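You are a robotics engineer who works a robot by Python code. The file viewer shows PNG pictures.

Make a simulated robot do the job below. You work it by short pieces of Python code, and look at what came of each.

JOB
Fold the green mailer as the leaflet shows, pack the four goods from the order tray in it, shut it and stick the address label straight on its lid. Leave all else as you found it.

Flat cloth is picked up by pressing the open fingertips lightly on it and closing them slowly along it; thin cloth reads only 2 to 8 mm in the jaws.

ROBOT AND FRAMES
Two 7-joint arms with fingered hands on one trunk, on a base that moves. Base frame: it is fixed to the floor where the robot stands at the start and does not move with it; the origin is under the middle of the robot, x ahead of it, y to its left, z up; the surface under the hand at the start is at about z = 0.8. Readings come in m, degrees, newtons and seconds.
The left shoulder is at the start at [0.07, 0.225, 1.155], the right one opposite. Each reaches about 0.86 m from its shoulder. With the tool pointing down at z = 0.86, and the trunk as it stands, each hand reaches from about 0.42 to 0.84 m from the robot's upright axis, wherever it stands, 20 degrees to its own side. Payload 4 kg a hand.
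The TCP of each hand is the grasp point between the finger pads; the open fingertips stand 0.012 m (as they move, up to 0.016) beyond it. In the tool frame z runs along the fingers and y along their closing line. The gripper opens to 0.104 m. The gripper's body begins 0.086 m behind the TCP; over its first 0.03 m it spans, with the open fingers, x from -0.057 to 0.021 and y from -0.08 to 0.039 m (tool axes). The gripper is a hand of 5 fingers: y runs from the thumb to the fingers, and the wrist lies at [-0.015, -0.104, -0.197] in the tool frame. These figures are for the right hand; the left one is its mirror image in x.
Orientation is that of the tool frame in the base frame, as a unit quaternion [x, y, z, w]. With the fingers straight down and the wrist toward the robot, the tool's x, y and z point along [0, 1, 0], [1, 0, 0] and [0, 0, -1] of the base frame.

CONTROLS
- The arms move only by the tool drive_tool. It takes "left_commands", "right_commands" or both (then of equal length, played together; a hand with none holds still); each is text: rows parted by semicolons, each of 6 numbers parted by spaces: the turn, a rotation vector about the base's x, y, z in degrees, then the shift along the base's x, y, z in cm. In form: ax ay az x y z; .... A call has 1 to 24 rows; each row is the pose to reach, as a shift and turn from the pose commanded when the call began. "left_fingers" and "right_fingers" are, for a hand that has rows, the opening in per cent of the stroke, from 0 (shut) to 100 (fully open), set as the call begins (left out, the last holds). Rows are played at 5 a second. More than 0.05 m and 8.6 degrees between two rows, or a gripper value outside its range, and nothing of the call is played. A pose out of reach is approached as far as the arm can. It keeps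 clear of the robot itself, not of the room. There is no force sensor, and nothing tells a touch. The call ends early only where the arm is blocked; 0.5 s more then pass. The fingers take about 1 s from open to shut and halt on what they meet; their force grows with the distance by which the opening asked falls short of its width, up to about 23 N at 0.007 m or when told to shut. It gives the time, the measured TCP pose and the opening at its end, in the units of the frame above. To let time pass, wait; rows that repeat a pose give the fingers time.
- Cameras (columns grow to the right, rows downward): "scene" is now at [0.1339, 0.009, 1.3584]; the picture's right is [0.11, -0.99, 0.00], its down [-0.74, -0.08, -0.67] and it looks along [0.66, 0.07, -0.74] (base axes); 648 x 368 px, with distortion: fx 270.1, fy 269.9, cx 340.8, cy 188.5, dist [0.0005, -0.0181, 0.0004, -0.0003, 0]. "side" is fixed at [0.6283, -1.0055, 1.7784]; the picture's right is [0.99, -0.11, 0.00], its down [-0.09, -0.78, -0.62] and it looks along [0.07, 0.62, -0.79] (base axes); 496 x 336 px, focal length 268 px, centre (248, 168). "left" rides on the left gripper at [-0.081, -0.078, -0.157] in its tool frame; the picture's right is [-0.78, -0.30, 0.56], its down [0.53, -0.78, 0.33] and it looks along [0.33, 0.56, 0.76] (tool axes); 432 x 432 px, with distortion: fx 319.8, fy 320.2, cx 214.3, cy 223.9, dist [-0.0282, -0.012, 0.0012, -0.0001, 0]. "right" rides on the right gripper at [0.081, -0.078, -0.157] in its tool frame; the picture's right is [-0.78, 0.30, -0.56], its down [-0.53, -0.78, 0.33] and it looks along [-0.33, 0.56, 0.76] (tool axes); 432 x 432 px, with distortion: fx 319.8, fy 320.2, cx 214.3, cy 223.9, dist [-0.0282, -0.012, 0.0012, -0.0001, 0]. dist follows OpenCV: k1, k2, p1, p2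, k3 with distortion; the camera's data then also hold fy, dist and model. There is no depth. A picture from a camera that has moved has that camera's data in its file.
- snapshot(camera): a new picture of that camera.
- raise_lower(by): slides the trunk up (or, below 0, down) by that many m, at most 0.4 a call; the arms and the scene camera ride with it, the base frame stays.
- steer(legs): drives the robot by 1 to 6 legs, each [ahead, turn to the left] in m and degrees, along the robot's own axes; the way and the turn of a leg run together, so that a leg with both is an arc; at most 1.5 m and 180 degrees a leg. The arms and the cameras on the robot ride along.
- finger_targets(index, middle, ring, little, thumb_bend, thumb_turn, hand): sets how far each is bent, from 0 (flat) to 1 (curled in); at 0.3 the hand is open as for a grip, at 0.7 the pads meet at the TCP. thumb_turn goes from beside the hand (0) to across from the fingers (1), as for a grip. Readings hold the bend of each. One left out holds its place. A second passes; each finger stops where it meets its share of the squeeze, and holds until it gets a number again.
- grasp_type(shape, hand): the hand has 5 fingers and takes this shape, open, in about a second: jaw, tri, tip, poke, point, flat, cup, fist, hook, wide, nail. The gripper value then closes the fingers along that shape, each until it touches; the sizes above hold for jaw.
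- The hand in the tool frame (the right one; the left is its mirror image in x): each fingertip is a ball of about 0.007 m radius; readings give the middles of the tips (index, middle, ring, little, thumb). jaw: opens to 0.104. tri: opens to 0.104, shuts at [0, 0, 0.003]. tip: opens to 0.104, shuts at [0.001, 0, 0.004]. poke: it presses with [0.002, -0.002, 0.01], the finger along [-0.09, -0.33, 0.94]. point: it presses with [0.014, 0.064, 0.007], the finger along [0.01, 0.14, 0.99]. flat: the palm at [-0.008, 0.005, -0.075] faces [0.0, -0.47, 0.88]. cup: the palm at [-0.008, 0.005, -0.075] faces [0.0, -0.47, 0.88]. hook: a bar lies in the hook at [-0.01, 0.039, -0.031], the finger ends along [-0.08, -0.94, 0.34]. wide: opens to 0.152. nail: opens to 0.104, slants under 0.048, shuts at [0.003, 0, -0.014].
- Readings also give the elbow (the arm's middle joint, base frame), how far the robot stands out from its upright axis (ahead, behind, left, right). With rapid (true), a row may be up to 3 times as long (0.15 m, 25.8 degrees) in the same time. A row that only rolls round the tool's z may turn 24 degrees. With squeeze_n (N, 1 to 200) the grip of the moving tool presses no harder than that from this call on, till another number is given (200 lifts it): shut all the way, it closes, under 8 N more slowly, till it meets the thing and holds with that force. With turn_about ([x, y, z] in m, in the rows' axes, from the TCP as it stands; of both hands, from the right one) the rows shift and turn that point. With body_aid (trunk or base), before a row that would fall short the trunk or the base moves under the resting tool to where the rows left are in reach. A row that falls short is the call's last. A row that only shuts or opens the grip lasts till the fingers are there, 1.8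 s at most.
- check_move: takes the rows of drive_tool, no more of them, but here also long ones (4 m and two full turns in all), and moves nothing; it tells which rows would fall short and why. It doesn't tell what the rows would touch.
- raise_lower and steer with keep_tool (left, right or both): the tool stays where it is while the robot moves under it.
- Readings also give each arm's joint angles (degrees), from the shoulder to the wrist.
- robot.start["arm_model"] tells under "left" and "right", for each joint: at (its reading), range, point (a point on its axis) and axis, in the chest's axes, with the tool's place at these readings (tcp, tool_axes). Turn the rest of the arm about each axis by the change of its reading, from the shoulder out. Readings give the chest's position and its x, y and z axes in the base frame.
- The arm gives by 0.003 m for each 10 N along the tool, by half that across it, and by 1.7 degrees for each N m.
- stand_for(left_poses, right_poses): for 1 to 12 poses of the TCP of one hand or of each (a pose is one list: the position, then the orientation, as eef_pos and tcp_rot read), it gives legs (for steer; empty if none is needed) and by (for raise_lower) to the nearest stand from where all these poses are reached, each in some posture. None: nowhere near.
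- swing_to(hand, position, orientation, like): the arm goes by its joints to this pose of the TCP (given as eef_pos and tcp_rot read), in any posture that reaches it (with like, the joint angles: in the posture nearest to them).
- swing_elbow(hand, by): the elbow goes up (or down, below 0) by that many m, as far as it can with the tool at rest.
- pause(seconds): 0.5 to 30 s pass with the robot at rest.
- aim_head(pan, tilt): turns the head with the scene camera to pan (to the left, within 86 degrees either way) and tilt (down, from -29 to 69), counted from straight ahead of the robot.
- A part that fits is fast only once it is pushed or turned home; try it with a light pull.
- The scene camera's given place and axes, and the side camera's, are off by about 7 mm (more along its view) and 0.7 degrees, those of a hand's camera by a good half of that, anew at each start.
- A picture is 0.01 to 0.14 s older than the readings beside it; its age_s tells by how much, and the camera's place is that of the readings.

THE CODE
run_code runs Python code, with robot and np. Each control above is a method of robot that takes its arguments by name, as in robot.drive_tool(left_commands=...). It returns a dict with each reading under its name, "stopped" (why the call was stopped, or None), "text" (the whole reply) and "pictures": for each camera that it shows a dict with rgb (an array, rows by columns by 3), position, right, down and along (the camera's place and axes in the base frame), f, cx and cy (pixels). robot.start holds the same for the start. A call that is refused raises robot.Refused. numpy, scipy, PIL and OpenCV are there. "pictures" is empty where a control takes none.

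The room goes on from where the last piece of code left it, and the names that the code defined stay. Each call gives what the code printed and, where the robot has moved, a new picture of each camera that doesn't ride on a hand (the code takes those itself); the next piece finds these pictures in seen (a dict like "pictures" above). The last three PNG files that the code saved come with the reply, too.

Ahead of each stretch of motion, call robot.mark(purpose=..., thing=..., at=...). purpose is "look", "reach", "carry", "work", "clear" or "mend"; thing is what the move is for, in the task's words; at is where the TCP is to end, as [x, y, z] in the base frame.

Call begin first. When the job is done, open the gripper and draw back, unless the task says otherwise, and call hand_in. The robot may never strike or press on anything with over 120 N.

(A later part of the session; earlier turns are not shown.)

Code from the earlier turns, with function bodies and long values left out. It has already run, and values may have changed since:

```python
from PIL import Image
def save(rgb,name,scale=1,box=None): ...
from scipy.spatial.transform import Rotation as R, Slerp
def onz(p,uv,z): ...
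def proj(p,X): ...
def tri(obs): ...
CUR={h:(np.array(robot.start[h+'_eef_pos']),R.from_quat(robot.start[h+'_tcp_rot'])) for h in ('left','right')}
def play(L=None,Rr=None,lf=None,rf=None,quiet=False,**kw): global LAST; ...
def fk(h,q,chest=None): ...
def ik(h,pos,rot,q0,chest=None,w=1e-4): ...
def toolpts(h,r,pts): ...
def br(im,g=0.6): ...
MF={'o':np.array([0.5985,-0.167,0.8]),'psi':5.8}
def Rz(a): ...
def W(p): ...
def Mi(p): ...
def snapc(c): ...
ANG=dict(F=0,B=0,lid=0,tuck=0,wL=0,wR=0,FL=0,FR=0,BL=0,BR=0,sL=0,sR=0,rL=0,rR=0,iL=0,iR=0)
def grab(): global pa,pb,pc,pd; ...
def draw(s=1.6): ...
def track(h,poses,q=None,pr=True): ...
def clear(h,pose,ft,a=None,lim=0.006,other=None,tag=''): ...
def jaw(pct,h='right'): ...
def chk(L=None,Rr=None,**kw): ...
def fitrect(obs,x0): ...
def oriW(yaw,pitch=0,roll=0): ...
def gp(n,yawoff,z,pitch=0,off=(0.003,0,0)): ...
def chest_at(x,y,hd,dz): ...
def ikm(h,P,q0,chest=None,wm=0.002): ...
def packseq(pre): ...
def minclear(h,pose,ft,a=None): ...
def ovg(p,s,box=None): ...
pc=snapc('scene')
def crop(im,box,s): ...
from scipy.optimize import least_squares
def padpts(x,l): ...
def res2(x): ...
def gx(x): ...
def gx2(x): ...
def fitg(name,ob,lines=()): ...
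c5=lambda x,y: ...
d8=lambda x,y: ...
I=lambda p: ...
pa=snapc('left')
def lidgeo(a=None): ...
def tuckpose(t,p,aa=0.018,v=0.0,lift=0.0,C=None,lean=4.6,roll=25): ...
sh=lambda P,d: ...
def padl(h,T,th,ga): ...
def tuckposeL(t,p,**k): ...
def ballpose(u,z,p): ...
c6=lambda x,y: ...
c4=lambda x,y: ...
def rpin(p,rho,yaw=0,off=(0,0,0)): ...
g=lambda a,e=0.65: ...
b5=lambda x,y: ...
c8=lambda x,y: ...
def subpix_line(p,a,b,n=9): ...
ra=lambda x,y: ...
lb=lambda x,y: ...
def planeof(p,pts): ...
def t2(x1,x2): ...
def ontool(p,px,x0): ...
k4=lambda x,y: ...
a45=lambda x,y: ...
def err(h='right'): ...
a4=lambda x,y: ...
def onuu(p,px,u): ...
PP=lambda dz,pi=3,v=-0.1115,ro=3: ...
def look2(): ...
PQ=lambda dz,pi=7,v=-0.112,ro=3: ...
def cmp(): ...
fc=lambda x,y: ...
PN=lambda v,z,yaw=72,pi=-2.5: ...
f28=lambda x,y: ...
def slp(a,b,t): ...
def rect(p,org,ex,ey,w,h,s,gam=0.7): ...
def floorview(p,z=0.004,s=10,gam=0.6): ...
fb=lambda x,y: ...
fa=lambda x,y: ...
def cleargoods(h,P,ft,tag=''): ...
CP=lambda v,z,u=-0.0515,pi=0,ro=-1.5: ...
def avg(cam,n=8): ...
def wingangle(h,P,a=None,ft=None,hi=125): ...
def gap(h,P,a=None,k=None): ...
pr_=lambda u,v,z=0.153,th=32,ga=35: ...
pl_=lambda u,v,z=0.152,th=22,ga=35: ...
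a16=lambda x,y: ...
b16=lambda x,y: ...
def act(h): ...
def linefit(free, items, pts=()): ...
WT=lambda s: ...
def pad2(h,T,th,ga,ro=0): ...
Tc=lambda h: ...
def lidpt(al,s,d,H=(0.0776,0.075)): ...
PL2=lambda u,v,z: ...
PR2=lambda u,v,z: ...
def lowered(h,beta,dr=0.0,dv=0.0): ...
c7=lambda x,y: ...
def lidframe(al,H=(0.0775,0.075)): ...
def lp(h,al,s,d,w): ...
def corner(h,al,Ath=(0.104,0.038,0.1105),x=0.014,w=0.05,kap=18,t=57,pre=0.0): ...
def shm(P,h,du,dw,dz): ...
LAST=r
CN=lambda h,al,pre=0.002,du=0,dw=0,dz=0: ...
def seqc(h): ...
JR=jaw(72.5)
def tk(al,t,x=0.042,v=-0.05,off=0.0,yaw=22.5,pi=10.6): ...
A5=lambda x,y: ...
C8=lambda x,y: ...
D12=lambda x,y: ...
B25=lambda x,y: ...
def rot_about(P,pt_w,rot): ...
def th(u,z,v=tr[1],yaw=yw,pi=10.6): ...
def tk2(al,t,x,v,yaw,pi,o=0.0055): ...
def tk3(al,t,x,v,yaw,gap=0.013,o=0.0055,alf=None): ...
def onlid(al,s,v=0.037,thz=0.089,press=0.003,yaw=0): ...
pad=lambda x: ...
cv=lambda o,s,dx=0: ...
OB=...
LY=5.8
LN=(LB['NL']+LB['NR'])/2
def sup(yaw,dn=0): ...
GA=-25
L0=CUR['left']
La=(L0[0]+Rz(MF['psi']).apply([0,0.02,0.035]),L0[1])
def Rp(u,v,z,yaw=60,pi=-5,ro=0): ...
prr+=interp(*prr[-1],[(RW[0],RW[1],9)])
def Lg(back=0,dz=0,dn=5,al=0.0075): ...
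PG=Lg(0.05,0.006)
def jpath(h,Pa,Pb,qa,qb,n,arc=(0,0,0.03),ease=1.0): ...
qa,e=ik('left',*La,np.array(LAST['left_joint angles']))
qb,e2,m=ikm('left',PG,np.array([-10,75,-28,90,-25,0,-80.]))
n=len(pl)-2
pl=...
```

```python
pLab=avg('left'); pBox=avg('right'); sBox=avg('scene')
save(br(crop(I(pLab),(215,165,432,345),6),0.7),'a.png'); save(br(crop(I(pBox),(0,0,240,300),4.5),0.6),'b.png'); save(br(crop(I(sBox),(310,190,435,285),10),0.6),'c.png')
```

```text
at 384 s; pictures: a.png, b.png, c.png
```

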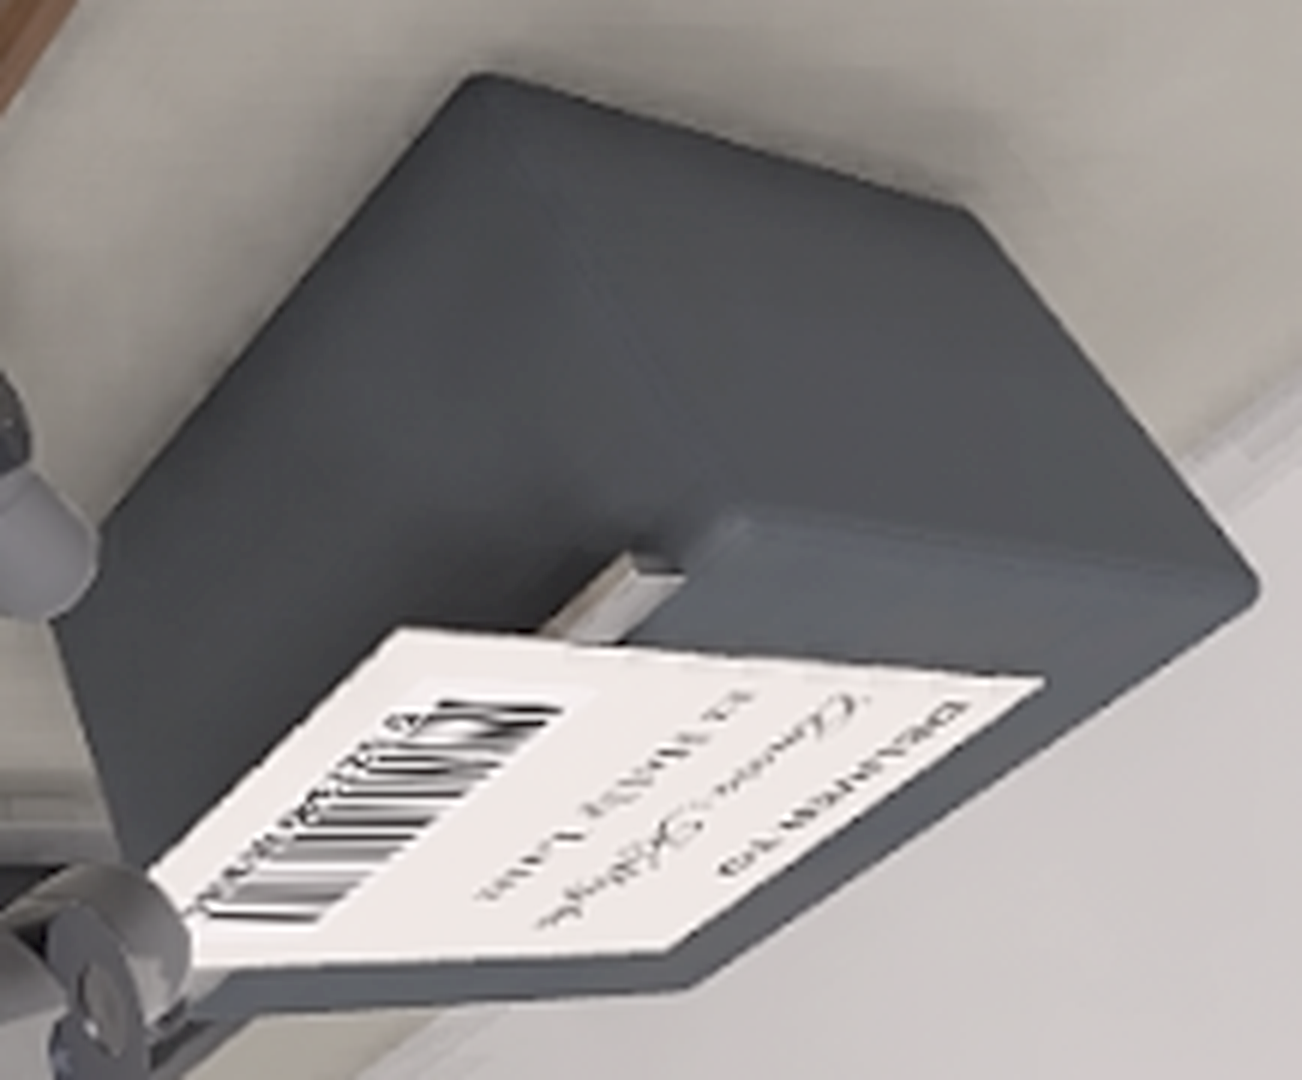

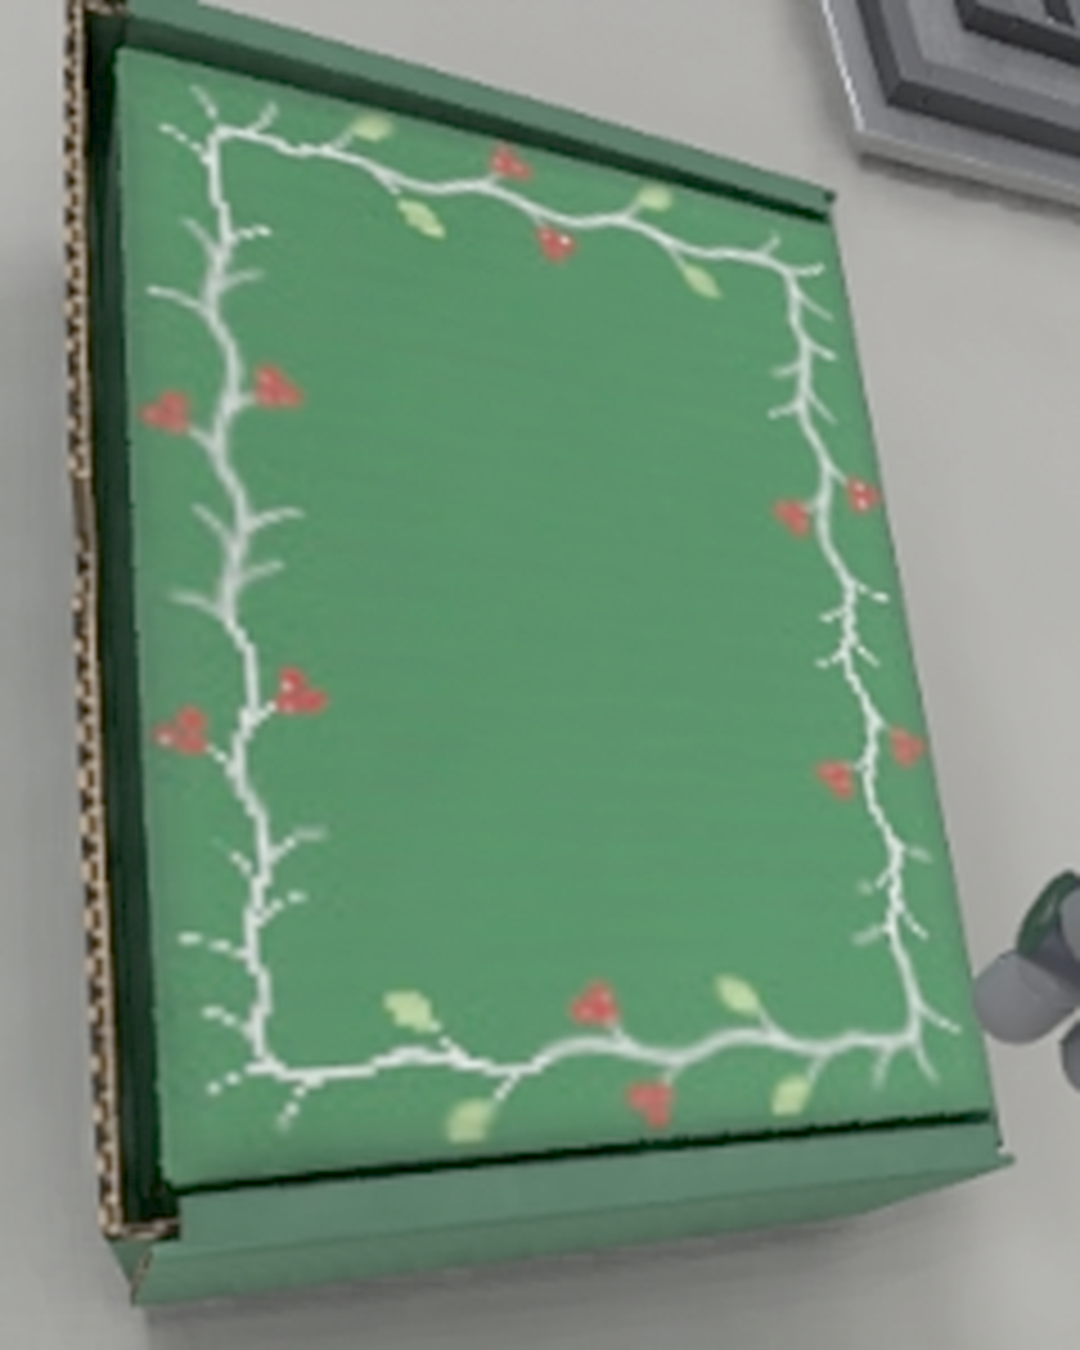

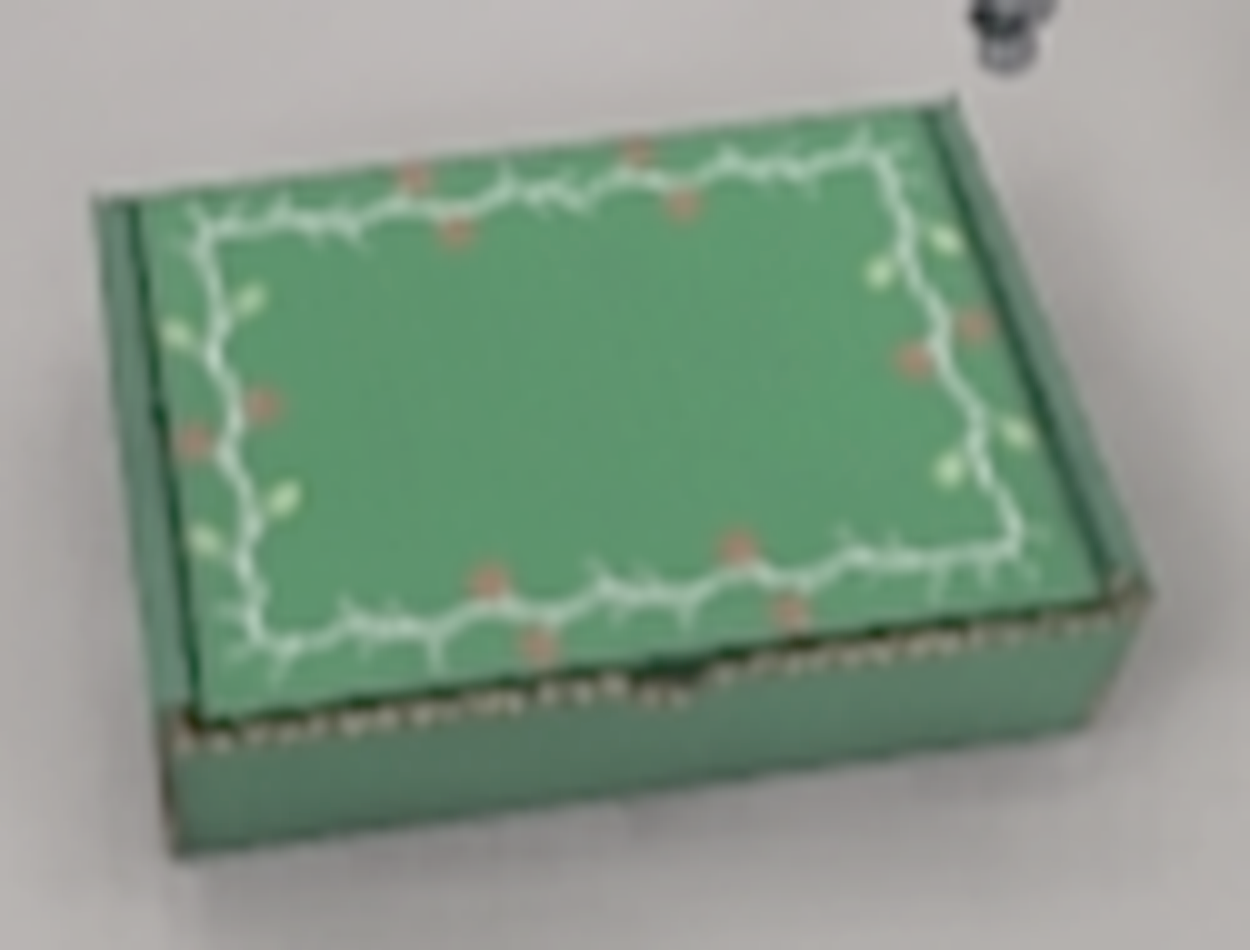

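```python
fB,fS2,fLb=cv((0,0),4.5),cv((310,190),10),cv((215,165),6)
LID={}
for k,a,b in [('FrL',(118,47),(200,722)),('FrR',(165,1185),(1100,590)),('BkR',(988,1113),(925,108)),('BkL',(828,222),(138,200)),('nl',(278,388),(490,583)),('nr',(300,692),(738,548)),('fl',(793,517),(457,232)),('fr',(836,780),(683,204))]:
    X,res=tri([(pBox,fB(*a)),(sBox,fS2(*b))]); LID[k]=X; print(k,np.round(Mi(X),4),np.round(np.abs(res).max(),1),'| right only',np.round(Mi(onz(pBox,fB(*a),0.8755)),4),'scene only',np.round(Mi(onz(sBox,fS2(*b),0.8755)),4))
for k,px in [('NL',(397,627)),('FL',(1046,682)),('FR',(665,948)),('barL',(632,570))]:
    X,res=tri(OB[k]+[(pLab,fLb(*px))]); print(k,np.round(X,4),np.round(res[-1],1),np.round(onz(pLab,fLb(*px),0.877),4),np.round(Rz(LY).inv().apply(X-LN),4))
print(np.round(Rz(LY).inv().apply(onz(pLab,fLb(150,872),0.877)-LN),4))
```

```text
FrL [-0.0748  0.1089  0.0698] 1.9 | right only [-0.0767  0.1017  0.0755] scene only [-0.076   0.1096  0.0755]
FrR [-0.0739 -0.1091  0.0737] 2.5 | right only [-0.0756 -0.1107  0.0755] scene only [-0.0731 -0.1073  0.0755]
BkR [ 0.0759 -0.1095  0.0752] 1.3 | right only [ 0.0742 -0.1099  0.0755] scene only [ 0.0772 -0.1096  0.0755]
BkL [0.0745 0.1085 0.0763] 1.3 | right only [0.0733 0.1083 0.0755] scene only [0.0768 0.1086 0.0755]
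nl [-0.0501  0.0358  0.0726] 1.6 | right only [-0.0518  0.0327  0.0755] scene only [-0.0502  0.0367  0.0755]
nr [-0.0497 -0.0256  0.0731] 1.8 | right only [-0.0514 -0.0277  0.0755] scene only [-0.0495 -0.0245  0.0755]
fl [0.0531 0.0256 0.0743] 1.4 | right only [0.0508 0.024  0.0755] scene only [0.054  0.0258 0.0755]
fr [ 0.0538 -0.0362  0.0738] 1.6 | right only [ 0.051  -0.0376  0.0755] scene only [ 0.0544 -0.0357  0.0755]
NL [0.682  0.4257 0.8772] [0.5 2. ] [0.6802 0.4272 0.877 ] [-0.0008  0.0385  0.0002]
FL [0.7982 0.4375 0.8773] [1.7 0.8] [0.7953 0.4378 0.877 ] [0.1161 0.0386 0.0003]
FR [0.8073 0.3609 0.8767] [1.6 0.7] [0.8024 0.3627 0.877 ] [ 0.1174 -0.0386 -0.0003]
barL [0.7074 0.4406 0.8766] [4.2 2. ] [0.7011 0.442  0.877 ] [ 0.026   0.0508 -0.0004]
[-0.0016 -0.0104  0.    ]
at 384 s; pictures: none, as the robot has not moved
```

```python
G0=Lg(0,0.0008,al=0.0062)
pl=[Lg(0.032,0.003,al=0.0062),Lg(0.015,0.0012,al=0.0062),Lg(0.004,0.0008,al=0.0062),G0]
robot.mark(purpose='reach',thing='address label',at=[float(x) for x in G0[0]])
r=play(pl,None,quiet=True); err('left'); pq=snapc('left')
r=play([G0],None,lf=0,quiet=True,squeeze_n=10); err('left'); print(LAST['left_width'],LAST['left_fingertips'],LAST['left_bend'])
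pq2=snapc('left'); save(np.hstack([br(crop(I(p),(120,150,432,400),2.8),0.7) for p in (pq,pq2)]),'a.png')
```

```text
left at [120.  548.1  77.2] err mm [-1.3  0.  -0.6] deg [ 0.1 -0.2  0. ]
left at [119.5 548.2  77.4] err mm [-1.8  0.1 -0.4] deg [ 0.1 -0.1 -0. ]
0.0 [[-0.0063, 0.0052, 0.0038], [0.0114, 0.0049, 0.0036], [0.0276, 0.0005, 0.0004], [0.0424, 0.0033, -0.0115], [0.0003, -0.0074, 0.0028]] [0.7, 0.71, 0.72, 0.71, 0.7, 1.0]
at 386 s; pictures: scene, side, a.png
```

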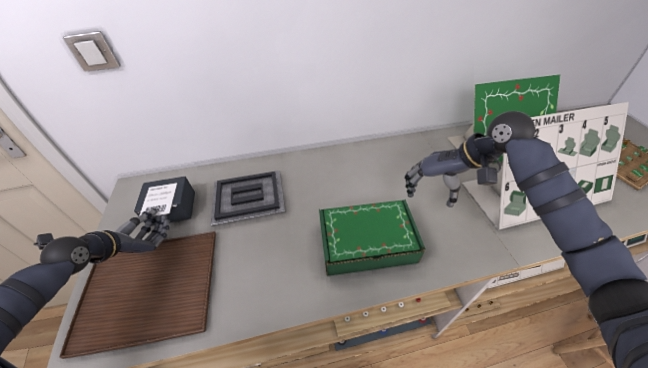

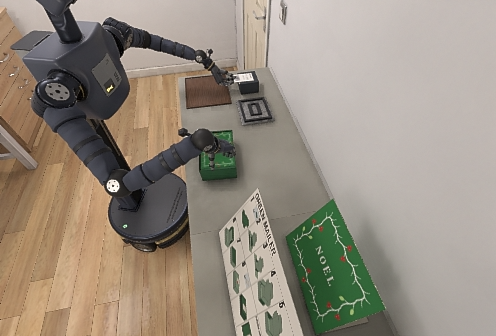

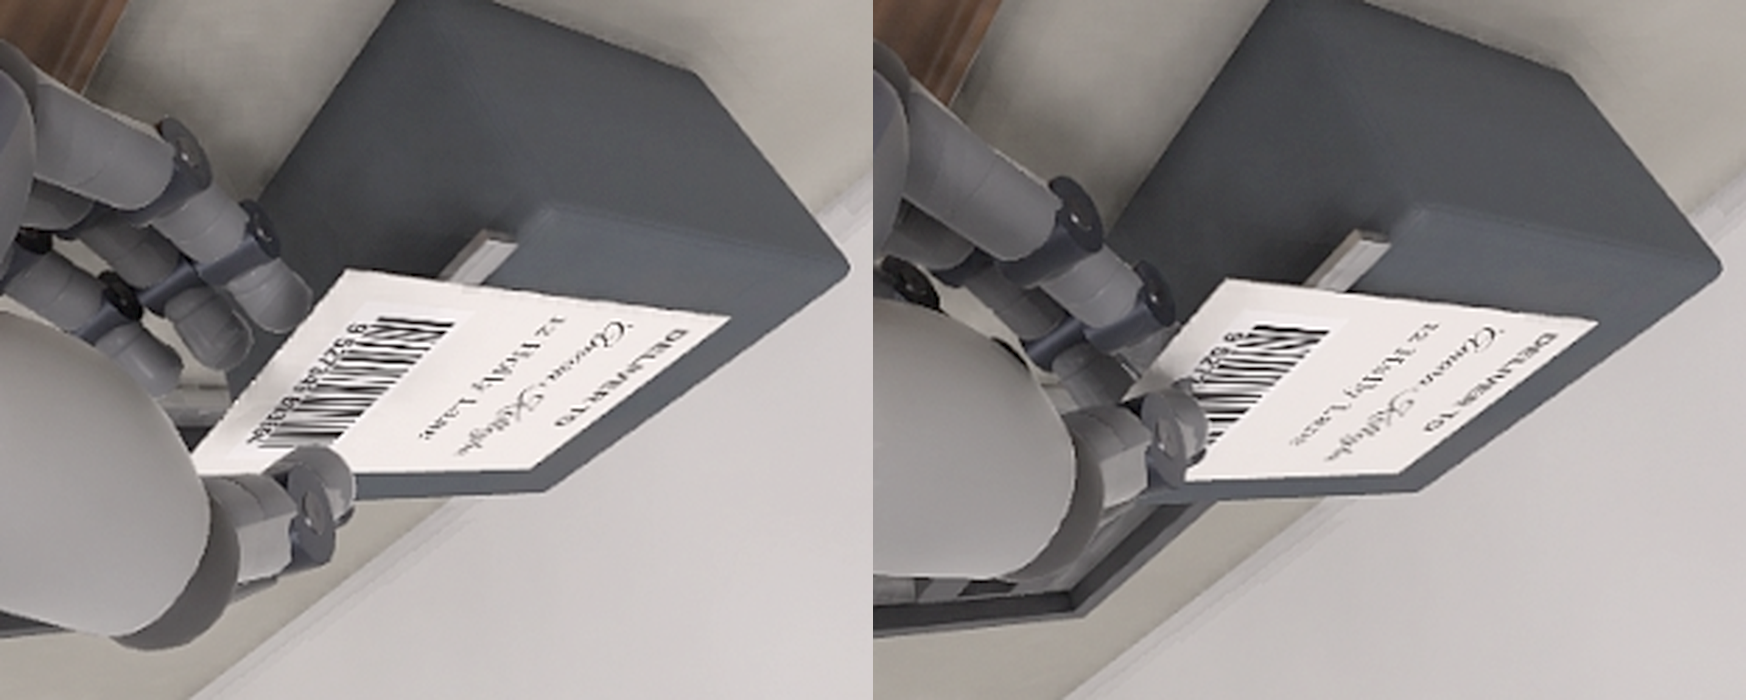

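```python
lat=Rz(LY).apply([0,1,0]); alg=Rz(LY).apply([1,0,0])
def peel(dz,da,be): return (G0[0]+alg*da+[0,0,dz],R.from_rotvec(lat*np.radians(be))*G0[1])
pl=[peel(0.006,0,2),peel(0.014,0,5),peel(0.026,-0.002,8),peel(0.042,-0.008,10),peel(0.06,-0.018,10)]
robot.mark(purpose='carry',thing='address label',at=[float(x) for x in pl[-1][0]])
r=play(pl,None,quiet=True); err('left'); print(LAST['left_width'],LAST['left_fingertips'],LAST['left_bend'])
grab(); save(br(I(pa).resize((1080,1080),Image.BICUBIC),0.7),'a.png'); save(np.hstack([br(crop(I(pc),(95,140,215,250),7),0.7),br(crop(I(pd),(200,50,270,105),14),0.7)]),'b.png')
```

```text
left at [103.5 547.6 138.5] err mm [0.1 1.3 0.7] deg [ 0.2 -0.  -0.4]
0.0 [[-0.0063, 0.0052, 0.0038], [0.0122, 0.0047, 0.004], [0.0274, -0.0007, -0.0003], [0.042, 0.0017, -0.0117], [0.0009, -0.0058, 0.0024]] [0.7, 0.71, 0.72, 0.72, 0.71, 1.0]
at 388 s; pictures: scene, side, a.png, b.png
```

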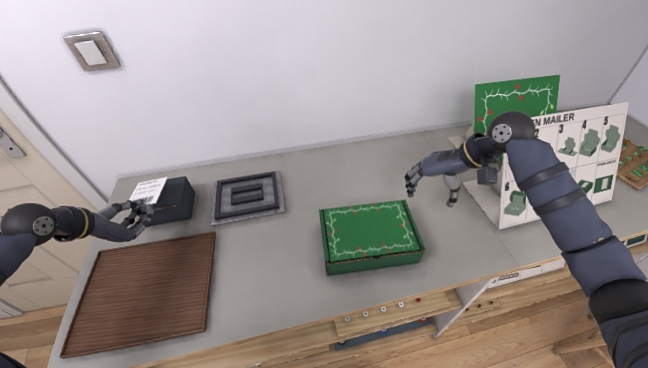

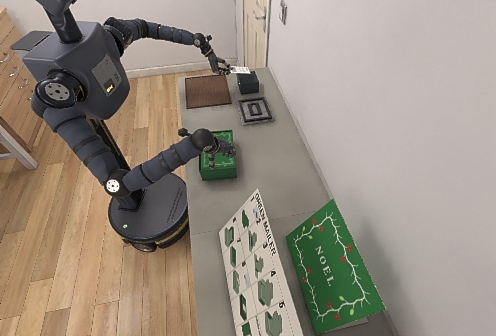

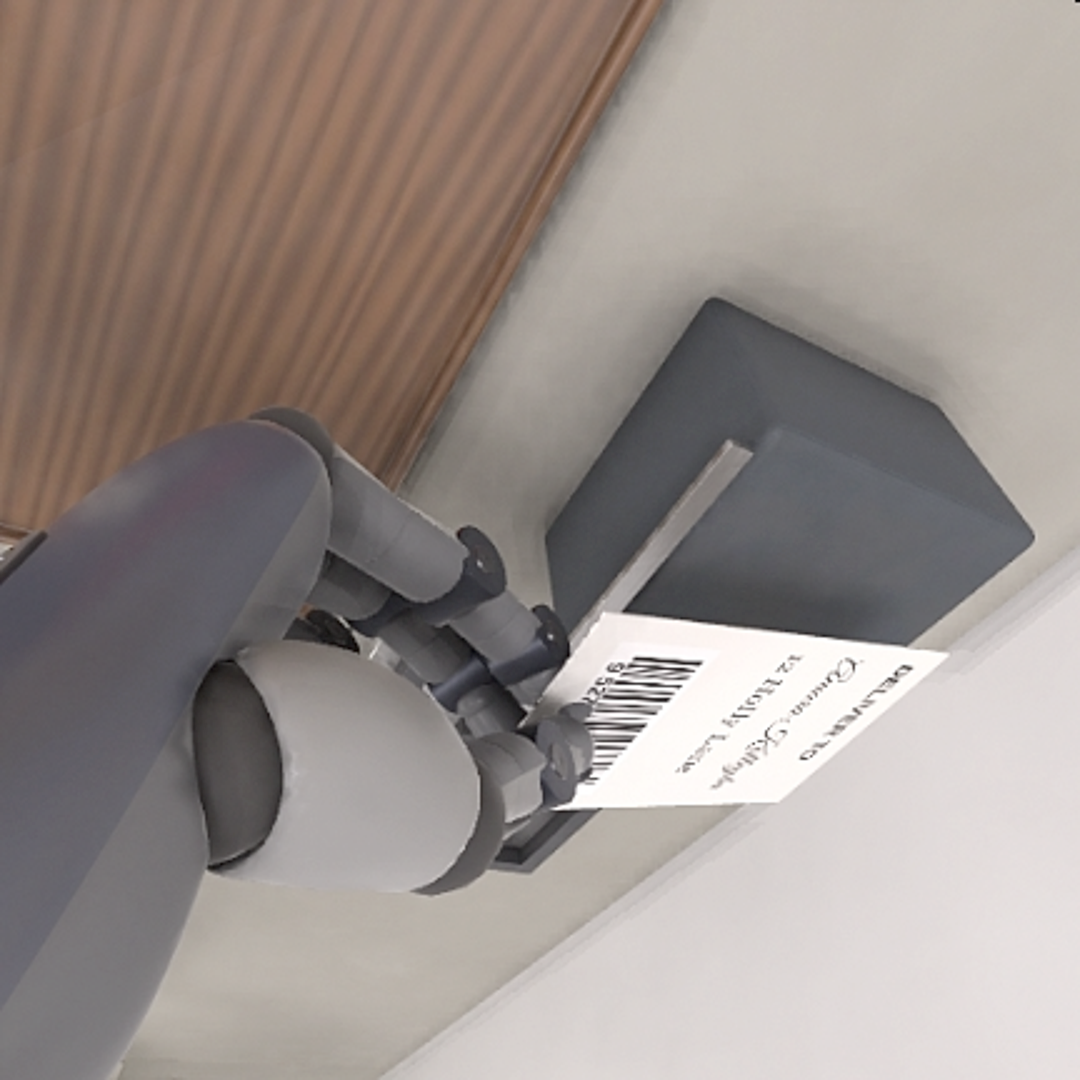

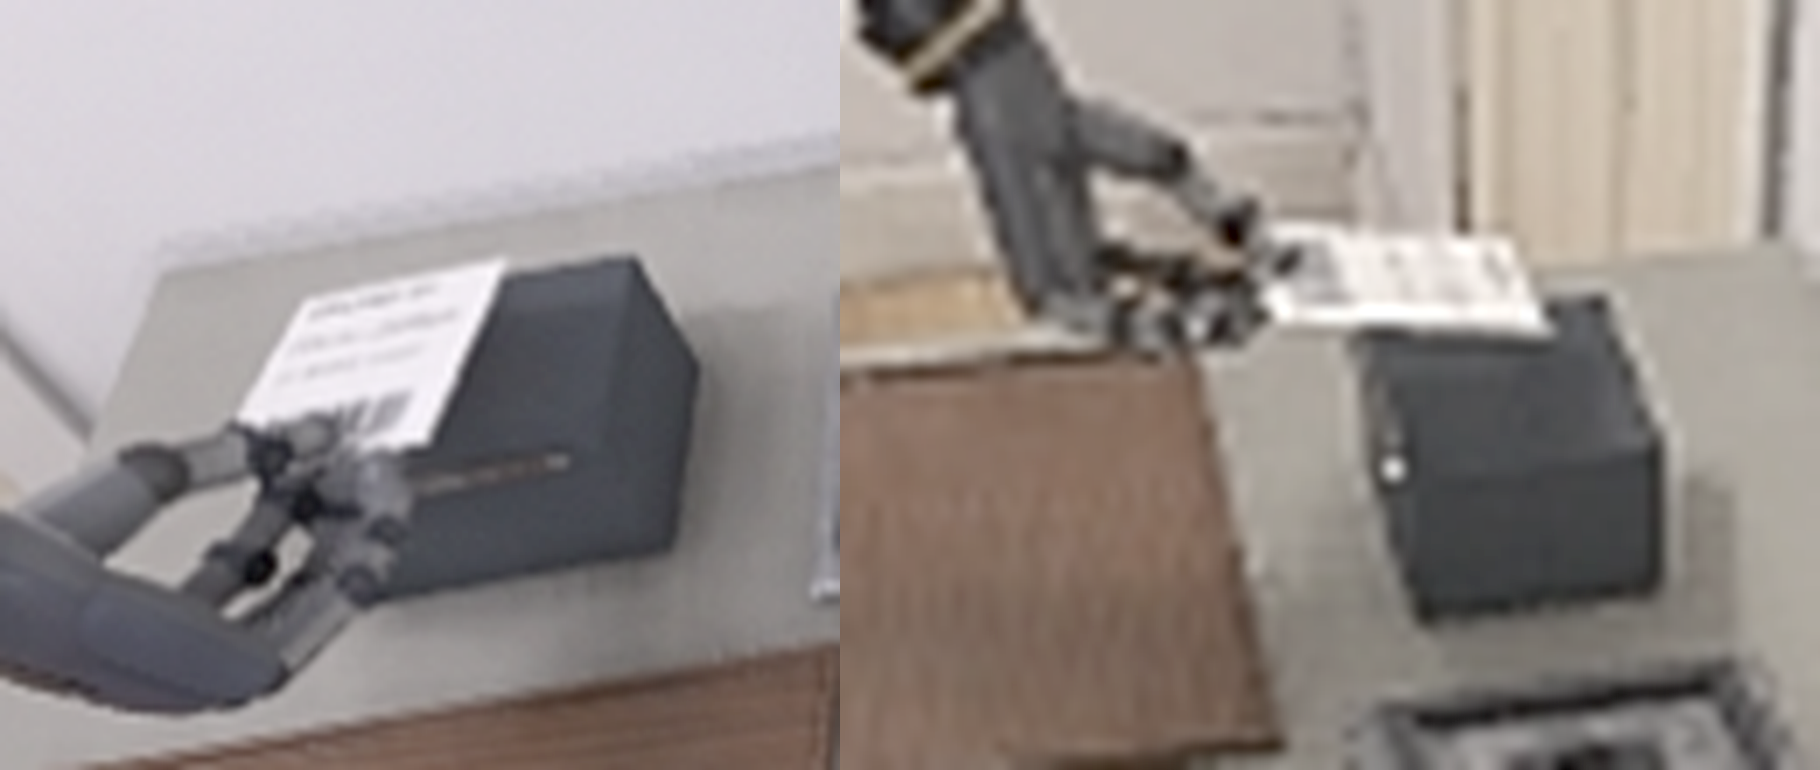

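```python
LL,LWd=0.117,0.0772
CORN={'NL':(-LL/2,LWd/2,0),'NR':(-LL/2,-LWd/2,0),'FL':(LL/2,LWd/2,0),'FR':(LL/2,-LWd/2,0)}
def labfit(obs,p0,r0,prior=None):
    def f(x):
        rr=R.from_rotvec(x[3:])*r0; out=[]
        for p,cvf,dd,w in obs:
            for k,px in dd.items(): out+=list(w*(proj(p,(p0+x[:3]+rr.apply(CORN[k]))[None])[0]-cvf(*px)))
        if prior is not None: out+=list(prior(p0+x[:3],rr))
        return np.array(out)
    s=least_squares(f,np.zeros(6),x_scale=[.01]*3+[.1]*3); print(np.round(s.fun,1)); return p0+s.x[:3],R.from_rotvec(s.x[3:])*r0
def pinchprior(p,rr):
    tp=toolpts('left',LAST,LAST['left_fingertips']); mid=(tp[4]+0.62*tp[0]+0.38*tp[1])/2
    return [1500*(mid-p)@rr.apply([0,0,1])]
Al=act('left')
p0=Al[0]+alg*0.05+[0,0,-0.01]; r0=R.from_rotvec(lat*np.radians(10))*Rz(LY)
lp_,lr_=labfit([(pa,B25,{'NL':(607,612),'FL':(949,654),'FR':(778,802)},1),(pc,cv((95,140),7),{'FL':(303,297),'FR':(505,260),'NR':(430,443)},1),(pd,cv((200,50),14,840),{'FL':(1505,240),'FR':(1552,333)},1)],p0,r0,pinchprior)
print(np.round(lp_,4),np.round(lr_.as_euler('ZYX',degrees=True),1))
GRIP=(Al[1].inv().apply(lp_-Al[0]),Al[1].inv()*lr_)
tp=toolpts('left',LAST,LAST['left_fingertips']); print(np.round(lr_.inv().apply(tp-lp_)+[LL/2,0,0],4))
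def handfor(plab,rlab): 
    rh=rlab*GRIP[1].inv(); return (plab-rh.apply(GRIP[0]),rh)
def lidz(u): return 0.0760-(0.0775-u)*np.tan(np.radians(1.4))
UF,VL=0.0595,-0.0225
def labpose(be,h=0,du=0,dv=0,dpsi=0,ro=0):
    rl=Rz(MF['psi']+dpsi)*R.from_euler('y',be,degrees=True)*R.from_euler('x',ro,degrees=True); return (W([UF+du,VL+dv,lidz(UF)+0.0003+h])-rl.apply([LL/2,0,0]),rl)
ANG.update(lid=91.4); FTL=np.array(LAST['left_fingertips'])
for be in (12,14,16,18,20):
    H=handfor(*labpose(be)); q,e,m=ikm('left',H,np.array([29,12,-67,112,2,-83,-120.])); print(be,np.round(Mi(H[0]),4),np.round(q),round(e,4),round(m)); clear('left',H,FTL,lim=0.012)
```

```text
[-0.5 -0.   1.6 -0.5 -0.2  0.5  2.1  1.4  2.2  0.6 -0.1  1.2  0.3 -0.1 -0.3 -0.2 -0.5]
[0.7248 0.3931 0.9293] [ 4.9 10.8 -3.6]
[[ 0.0133  0.0036 -0.0055]
 [ 0.0059 -0.0134 -0.0062]
 [-0.004  -0.026  -0.0014]
 [-0.0205 -0.0343 -0.0036]
 [ 0.0098 -0.0035  0.0051]]
12 [-0.0476 -0.0236  0.0982] [  42.   10.  -80.  107.    9.  -90. -106.] 0.0 25
 F/idx 9; F/mid -1; F/ring 5; lid/idx 10; lid/idxT 11; lid/mid 4; lid/ring 11; tuck/idx 10; tuck/mid 4; tuck/ring 11
14 [-0.0467 -0.0236  0.102 ] [  65.   10. -101.  107.   27.  -83.  -85.] 0.0 32
 F/mid 3; F/ring 9; lid/mid 8; tuck/mid 8
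16 [-0.0458 -0.0236  0.1056] [  66.   11. -100.  107.   30.  -82.  -85.] 0.0 33
 F/mid 7
18 [-0.0447 -0.0236  0.1093] [ 56.  12. -88. 107.  27. -87. -96.] 0.0001 28
 F/mid 11
20 [-0.0434 -0.0236  0.1129] [ 59.  12. -89. 107.  31. -85. -95.] 0.0001 30
at 388 s; pictures: none, as the robot has not moved
```

```python
HV=handfor(*labpose(15,0.02)); L0=CUR['left']; n=16; pl=[]
for i in range(1,n+1):
    s=i/n; s=0.55*s+0.45*(3*s*s-2*s**3); pl.append((L0[0]+(HV[0]-L0[0])*s+np.array([0.0,0,0.025])*np.sin(np.pi*s),slp(L0[1],HV[1],s)))
print(LAST['left_joint angles'],max(np.linalg.norm(a[0]-b[0]) for a,b in zip(pl,pl[1:]))); track('left',pl[1::2])
for i,P_ in enumerate(pl[8:]): clear('left',P_,FTL,lim=0.02,other=(CUR['right'],JR),tag='L%d'%(i+8))
r_=chk(pl+[handfor(*labpose(15,0.0))],None)
```

```text
[-35.4, 66.2, 25.4, 102.2, -103.9, 44.1, -5.7] 0.045020441394660986
[ -33   65   21  111 -115   46    7] e0.000 elbow [-0.35  0.66  0.33] wrist [-0.067  0.547  0.295]
[ -24   63   12  121 -127   53   21] e0.000 elbow [-0.34  0.65  0.31] wrist [-0.082  0.479  0.303]
[  -9   55   -3  129 -140   67   30] e0.000 elbow [-0.32  0.62  0.26] wrist [-0.101  0.4    0.31 ]
[   4   42  -19  133 -153   82   35] e0.000 elbow [-0.29  0.55  0.2 ] wrist [-0.121  0.315  0.313]
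[  18   36  -41  132 -162   89   47] e0.000 elbow [-0.23  0.5   0.19] wrist [-0.141  0.229  0.31 ]
[  39   30  -67  125 -162   91   66] e0.000 elbow [-0.15  0.45  0.23] wrist [-0.16   0.15   0.303]
[  46   19  -77  117 -162   93   73] e0.000 elbow [-0.13  0.38  0.23] wrist [-0.175  0.082  0.295]
[  48   11  -80  109 -162   93   76] e0.000 elbow [-0.13  0.33  0.23] wrist [-0.187  0.033  0.288]
L8 
L9 
L10 
L11 
L12 
L13 
L14 
L15 
every row is in reach
at 388 s; pictures: scene, side
```

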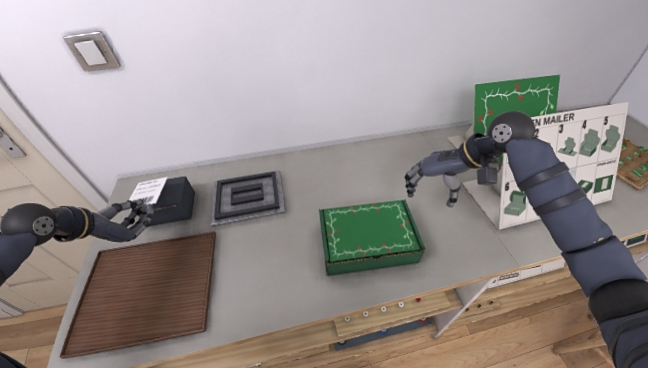

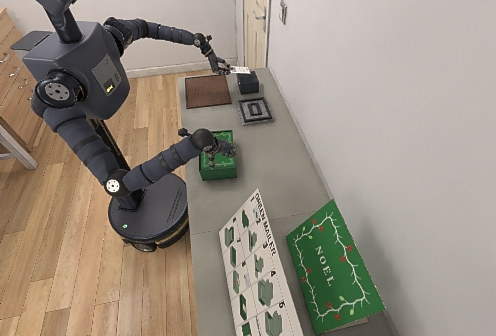

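```python
Hd=handfor(*labpose(15,0.0)); r_=chk(pl+[Hd,shm(Hd,'left',-0.025,0,0),shm(Hd,'left',-0.05,0.02,0.0),shm(Hd,'left',-0.06,0.06,0.02)],None)
if 'every row' in r_['text']:
    robot.mark(purpose='carry',thing='address label',at=[float(x) for x in HV[0]])
    r=play(pl,None,quiet=True); err('left'); print(LAST['left_joint angles'],LAST['left_fingertips'])
    pa,pb,pc,pd=avg('left',4),avg('right',4),avg('scene',4),avg('side',4)
    save(br(crop(I(pa),(160,120,432,400),4),0.8),'a.png'); save(br(crop(I(pb),(0,0,240,300),4.5),0.8),'b.png'); save(br(crop(I(pc),(310,175,435,285),10),0.8),'c.png')
```

```text
every row is in reach
left at [-46.7 -22.9 122.9] err mm [-0.5  0.8 -0.9] deg [0.  0.1 0.1]
[47.5, 10.3, -79.7, 109.2, -162.4, 93.5, 75.6] [[-0.0063, 0.0052, 0.0038], [0.0112, 0.0034, 0.0041], [0.0274, -0.0007, -0.0003], [0.042, 0.0017, -0.0117], [0.0009, -0.0058, 0.0024]]
at 391 s; pictures: scene, side, a.png, b.png, c.png
```

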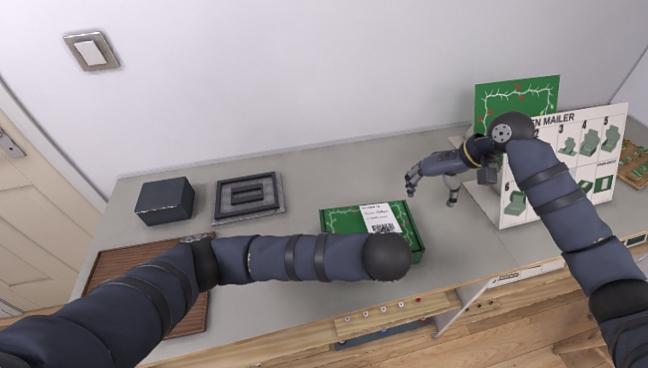

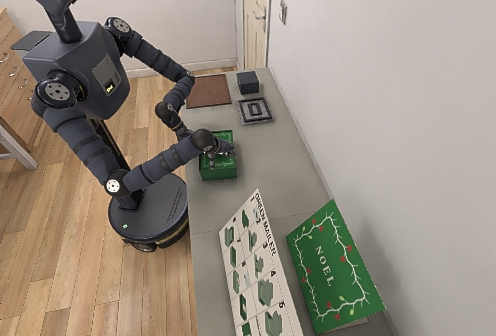

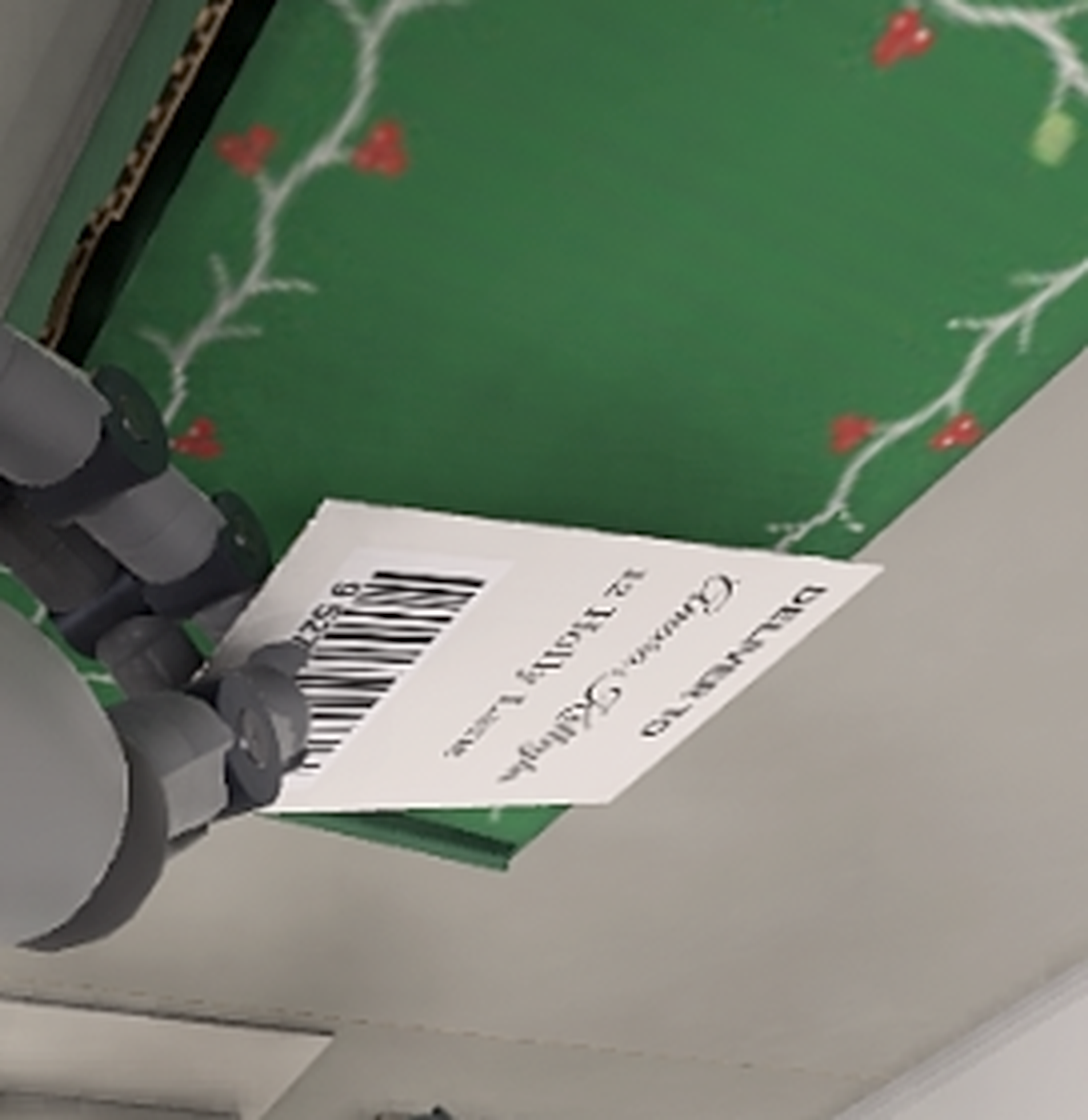

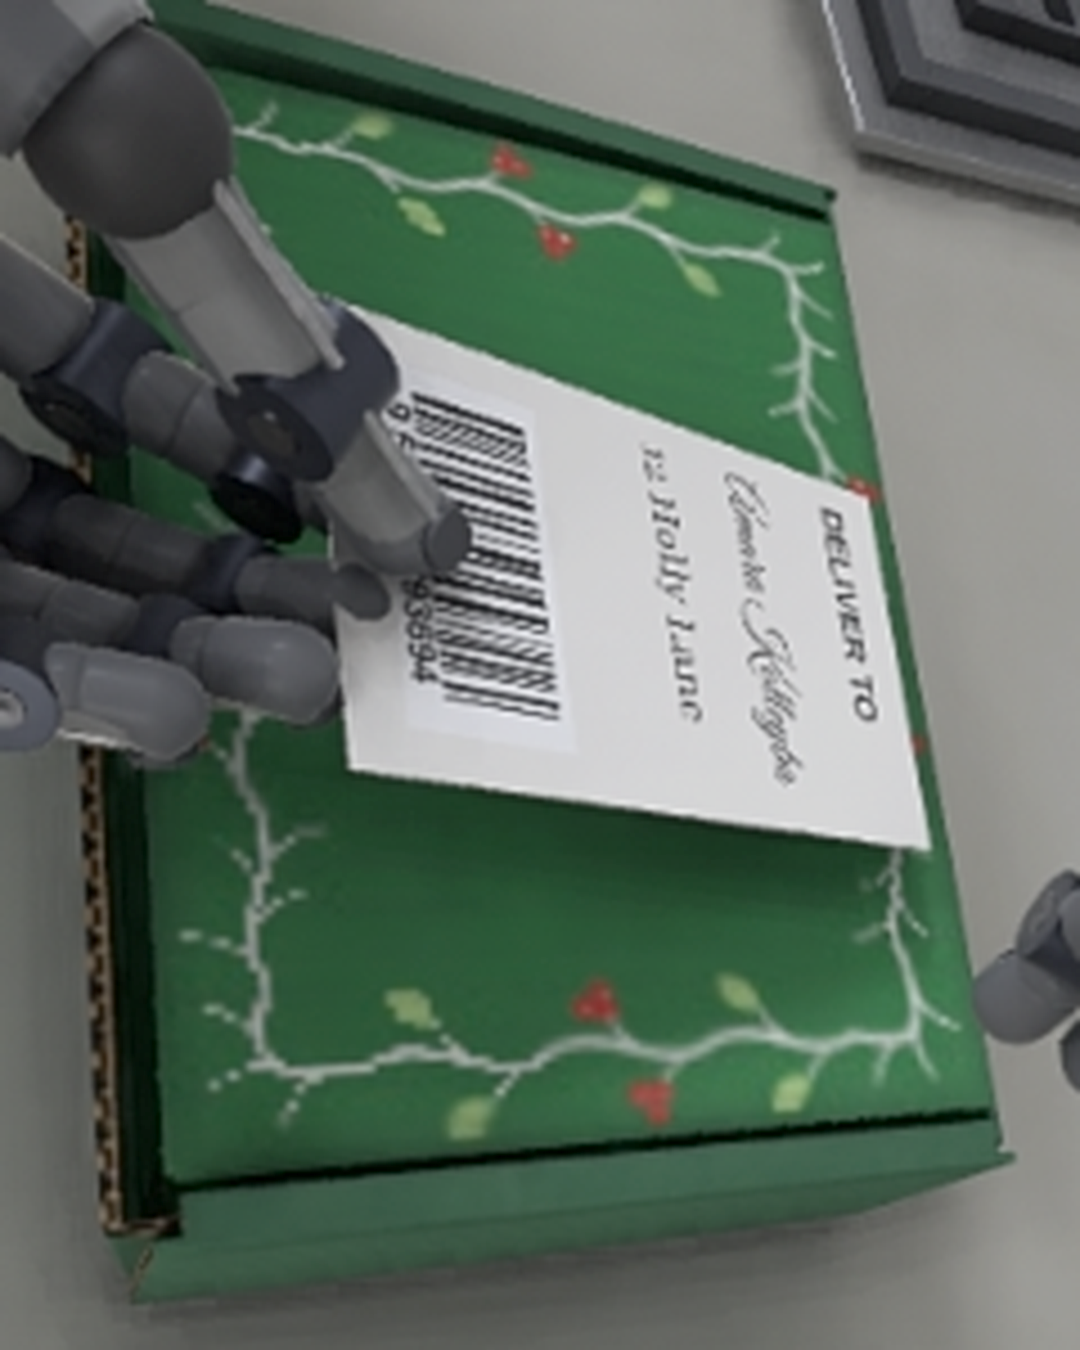

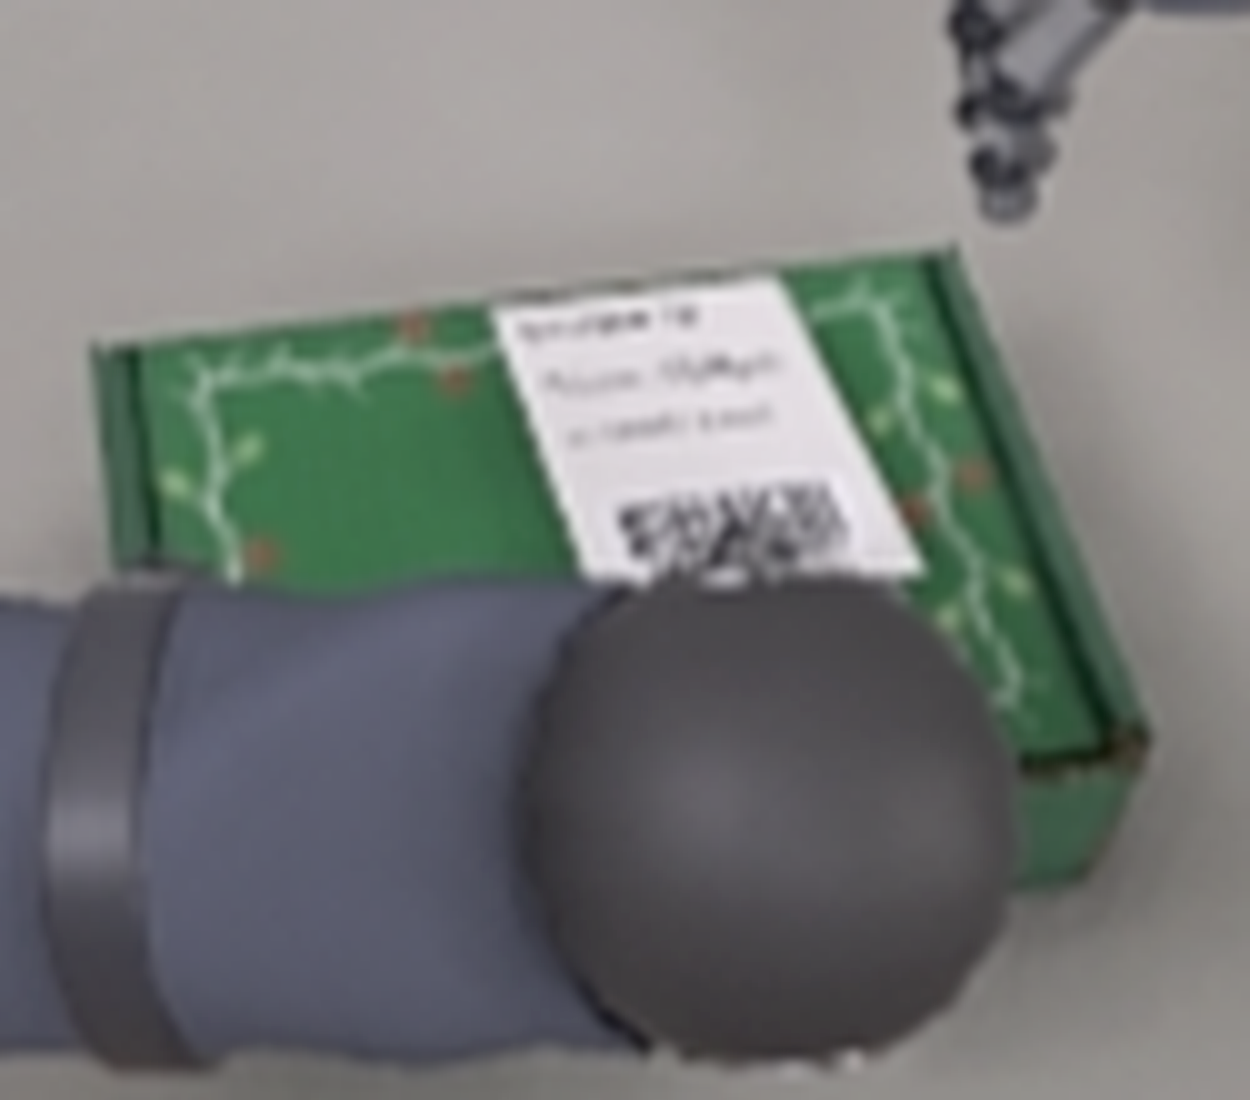

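```python
fA,fC=cv((160,120),4),cv((310,175),10)
p0,r0=labpose(15,0.02)
lp_,lr_=labfit([(pa,fA,{'NL':(326,498),'FL':(884,567),'FR':(608,802)},1),(pb,fB,{'FL':(868,497),'FR':(930,850),'NR':(350,769)},1),(pc,fC,{'FL':(492,308),'FR':(778,277),'NR':(925,572)},1)],p0,r0,pinchprior)
print(np.round(Mi(lp_),4),np.round((Rz(MF['psi']).inv()*lr_).as_euler('ZYX',degrees=True),1),{k:np.round(Mi(lp_+lr_.apply(c)),4) for k,c in CORN.items()})
for k,px in [('nl',(381,150)),('nr',(197,440)),('fl',(852,432))]: print(k,np.round(Mi(onz(pa,fA(*px),LID[k][2])),4),np.round(Mi(LID[k]),4),np.round(Mi(tri([(pa,fA(*px)),(pBox,proj(pBox,LID[k][None])[0]),(sBox,proj(sBox,LID[k][None])[0])])[0]),4))
print([np.round(Mi(onz(pa,fA(*px),0.876)),4) for px in [(1085,347),(855,558),(570,806),(513,850)]])
for nm,o in [('right',(pb,fB,{'FL':(868,497),'FR':(930,850),'NR':(350,769)},1)),('scene',(pc,fC,{'FL':(492,308),'FR':(778,277),'NR':(925,572)},1)),('left',(pa,fA,{'NL':(326,498),'FL':(884,567),'FR':(608,802)},1))]:
    print(nm,{k:np.round(Mi(onz(o[0],o[1](*px),(lp_+lr_.apply(CORN[k]))[2])),4) for k,px in o[2].items()})
```

```text
[-1.1  0.2  0.8 -0.8 -0.3 -0.8  1.5  0.8  1.3  0.6 -0.1 -1.1  0.   0.6  0.1  0.5  0.5  1.1 -0.1]
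[ 0.0021 -0.0231  0.1106] [ 0.9 14.5  1.1] {'NL': array([-0.055 ,  0.0145,  0.126 ]), 'NR': array([-0.0541, -0.0626,  0.1245]), 'FL': array([0.0583, 0.0164, 0.0968]), 'FR': array([ 0.0592, -0.0608,  0.0953])}
nl [-0.0505  0.0366  0.0726] [-0.0501  0.0358  0.0726] [-0.05    0.0361  0.0722]
nr [-0.0505 -0.0244  0.0731] [-0.0497 -0.0256  0.0731] [-0.0497 -0.0254  0.0724]
fl [0.0542 0.0254 0.0743] [0.0531 0.0256 0.0743] [0.0531 0.0256 0.0747]
[array([0.0762, 0.0577, 0.076 ]), array([0.0774, 0.0021, 0.076 ]), array([ 0.0772, -0.0888,  0.076 ]), array([ 0.0757, -0.1097,  0.076 ])]
right {'FL': array([0.0568, 0.0169, 0.0968]), 'FR': array([ 0.0579, -0.0602,  0.0953]), 'NR': array([-0.0541, -0.0633,  0.1245])}
scene {'FL': array([0.0604, 0.0161, 0.0968]), 'FR': array([ 0.0609, -0.0611,  0.0953]), 'NR': array([-0.0512, -0.0623,  0.1245])}
left {'NL': array([-0.0545,  0.0149,  0.126 ]), 'FL': array([0.0584, 0.0156, 0.0968]), 'FR': array([ 0.0601, -0.0617,  0.0953])}
at 391 s; pictures: none, as the robot has not moved
```

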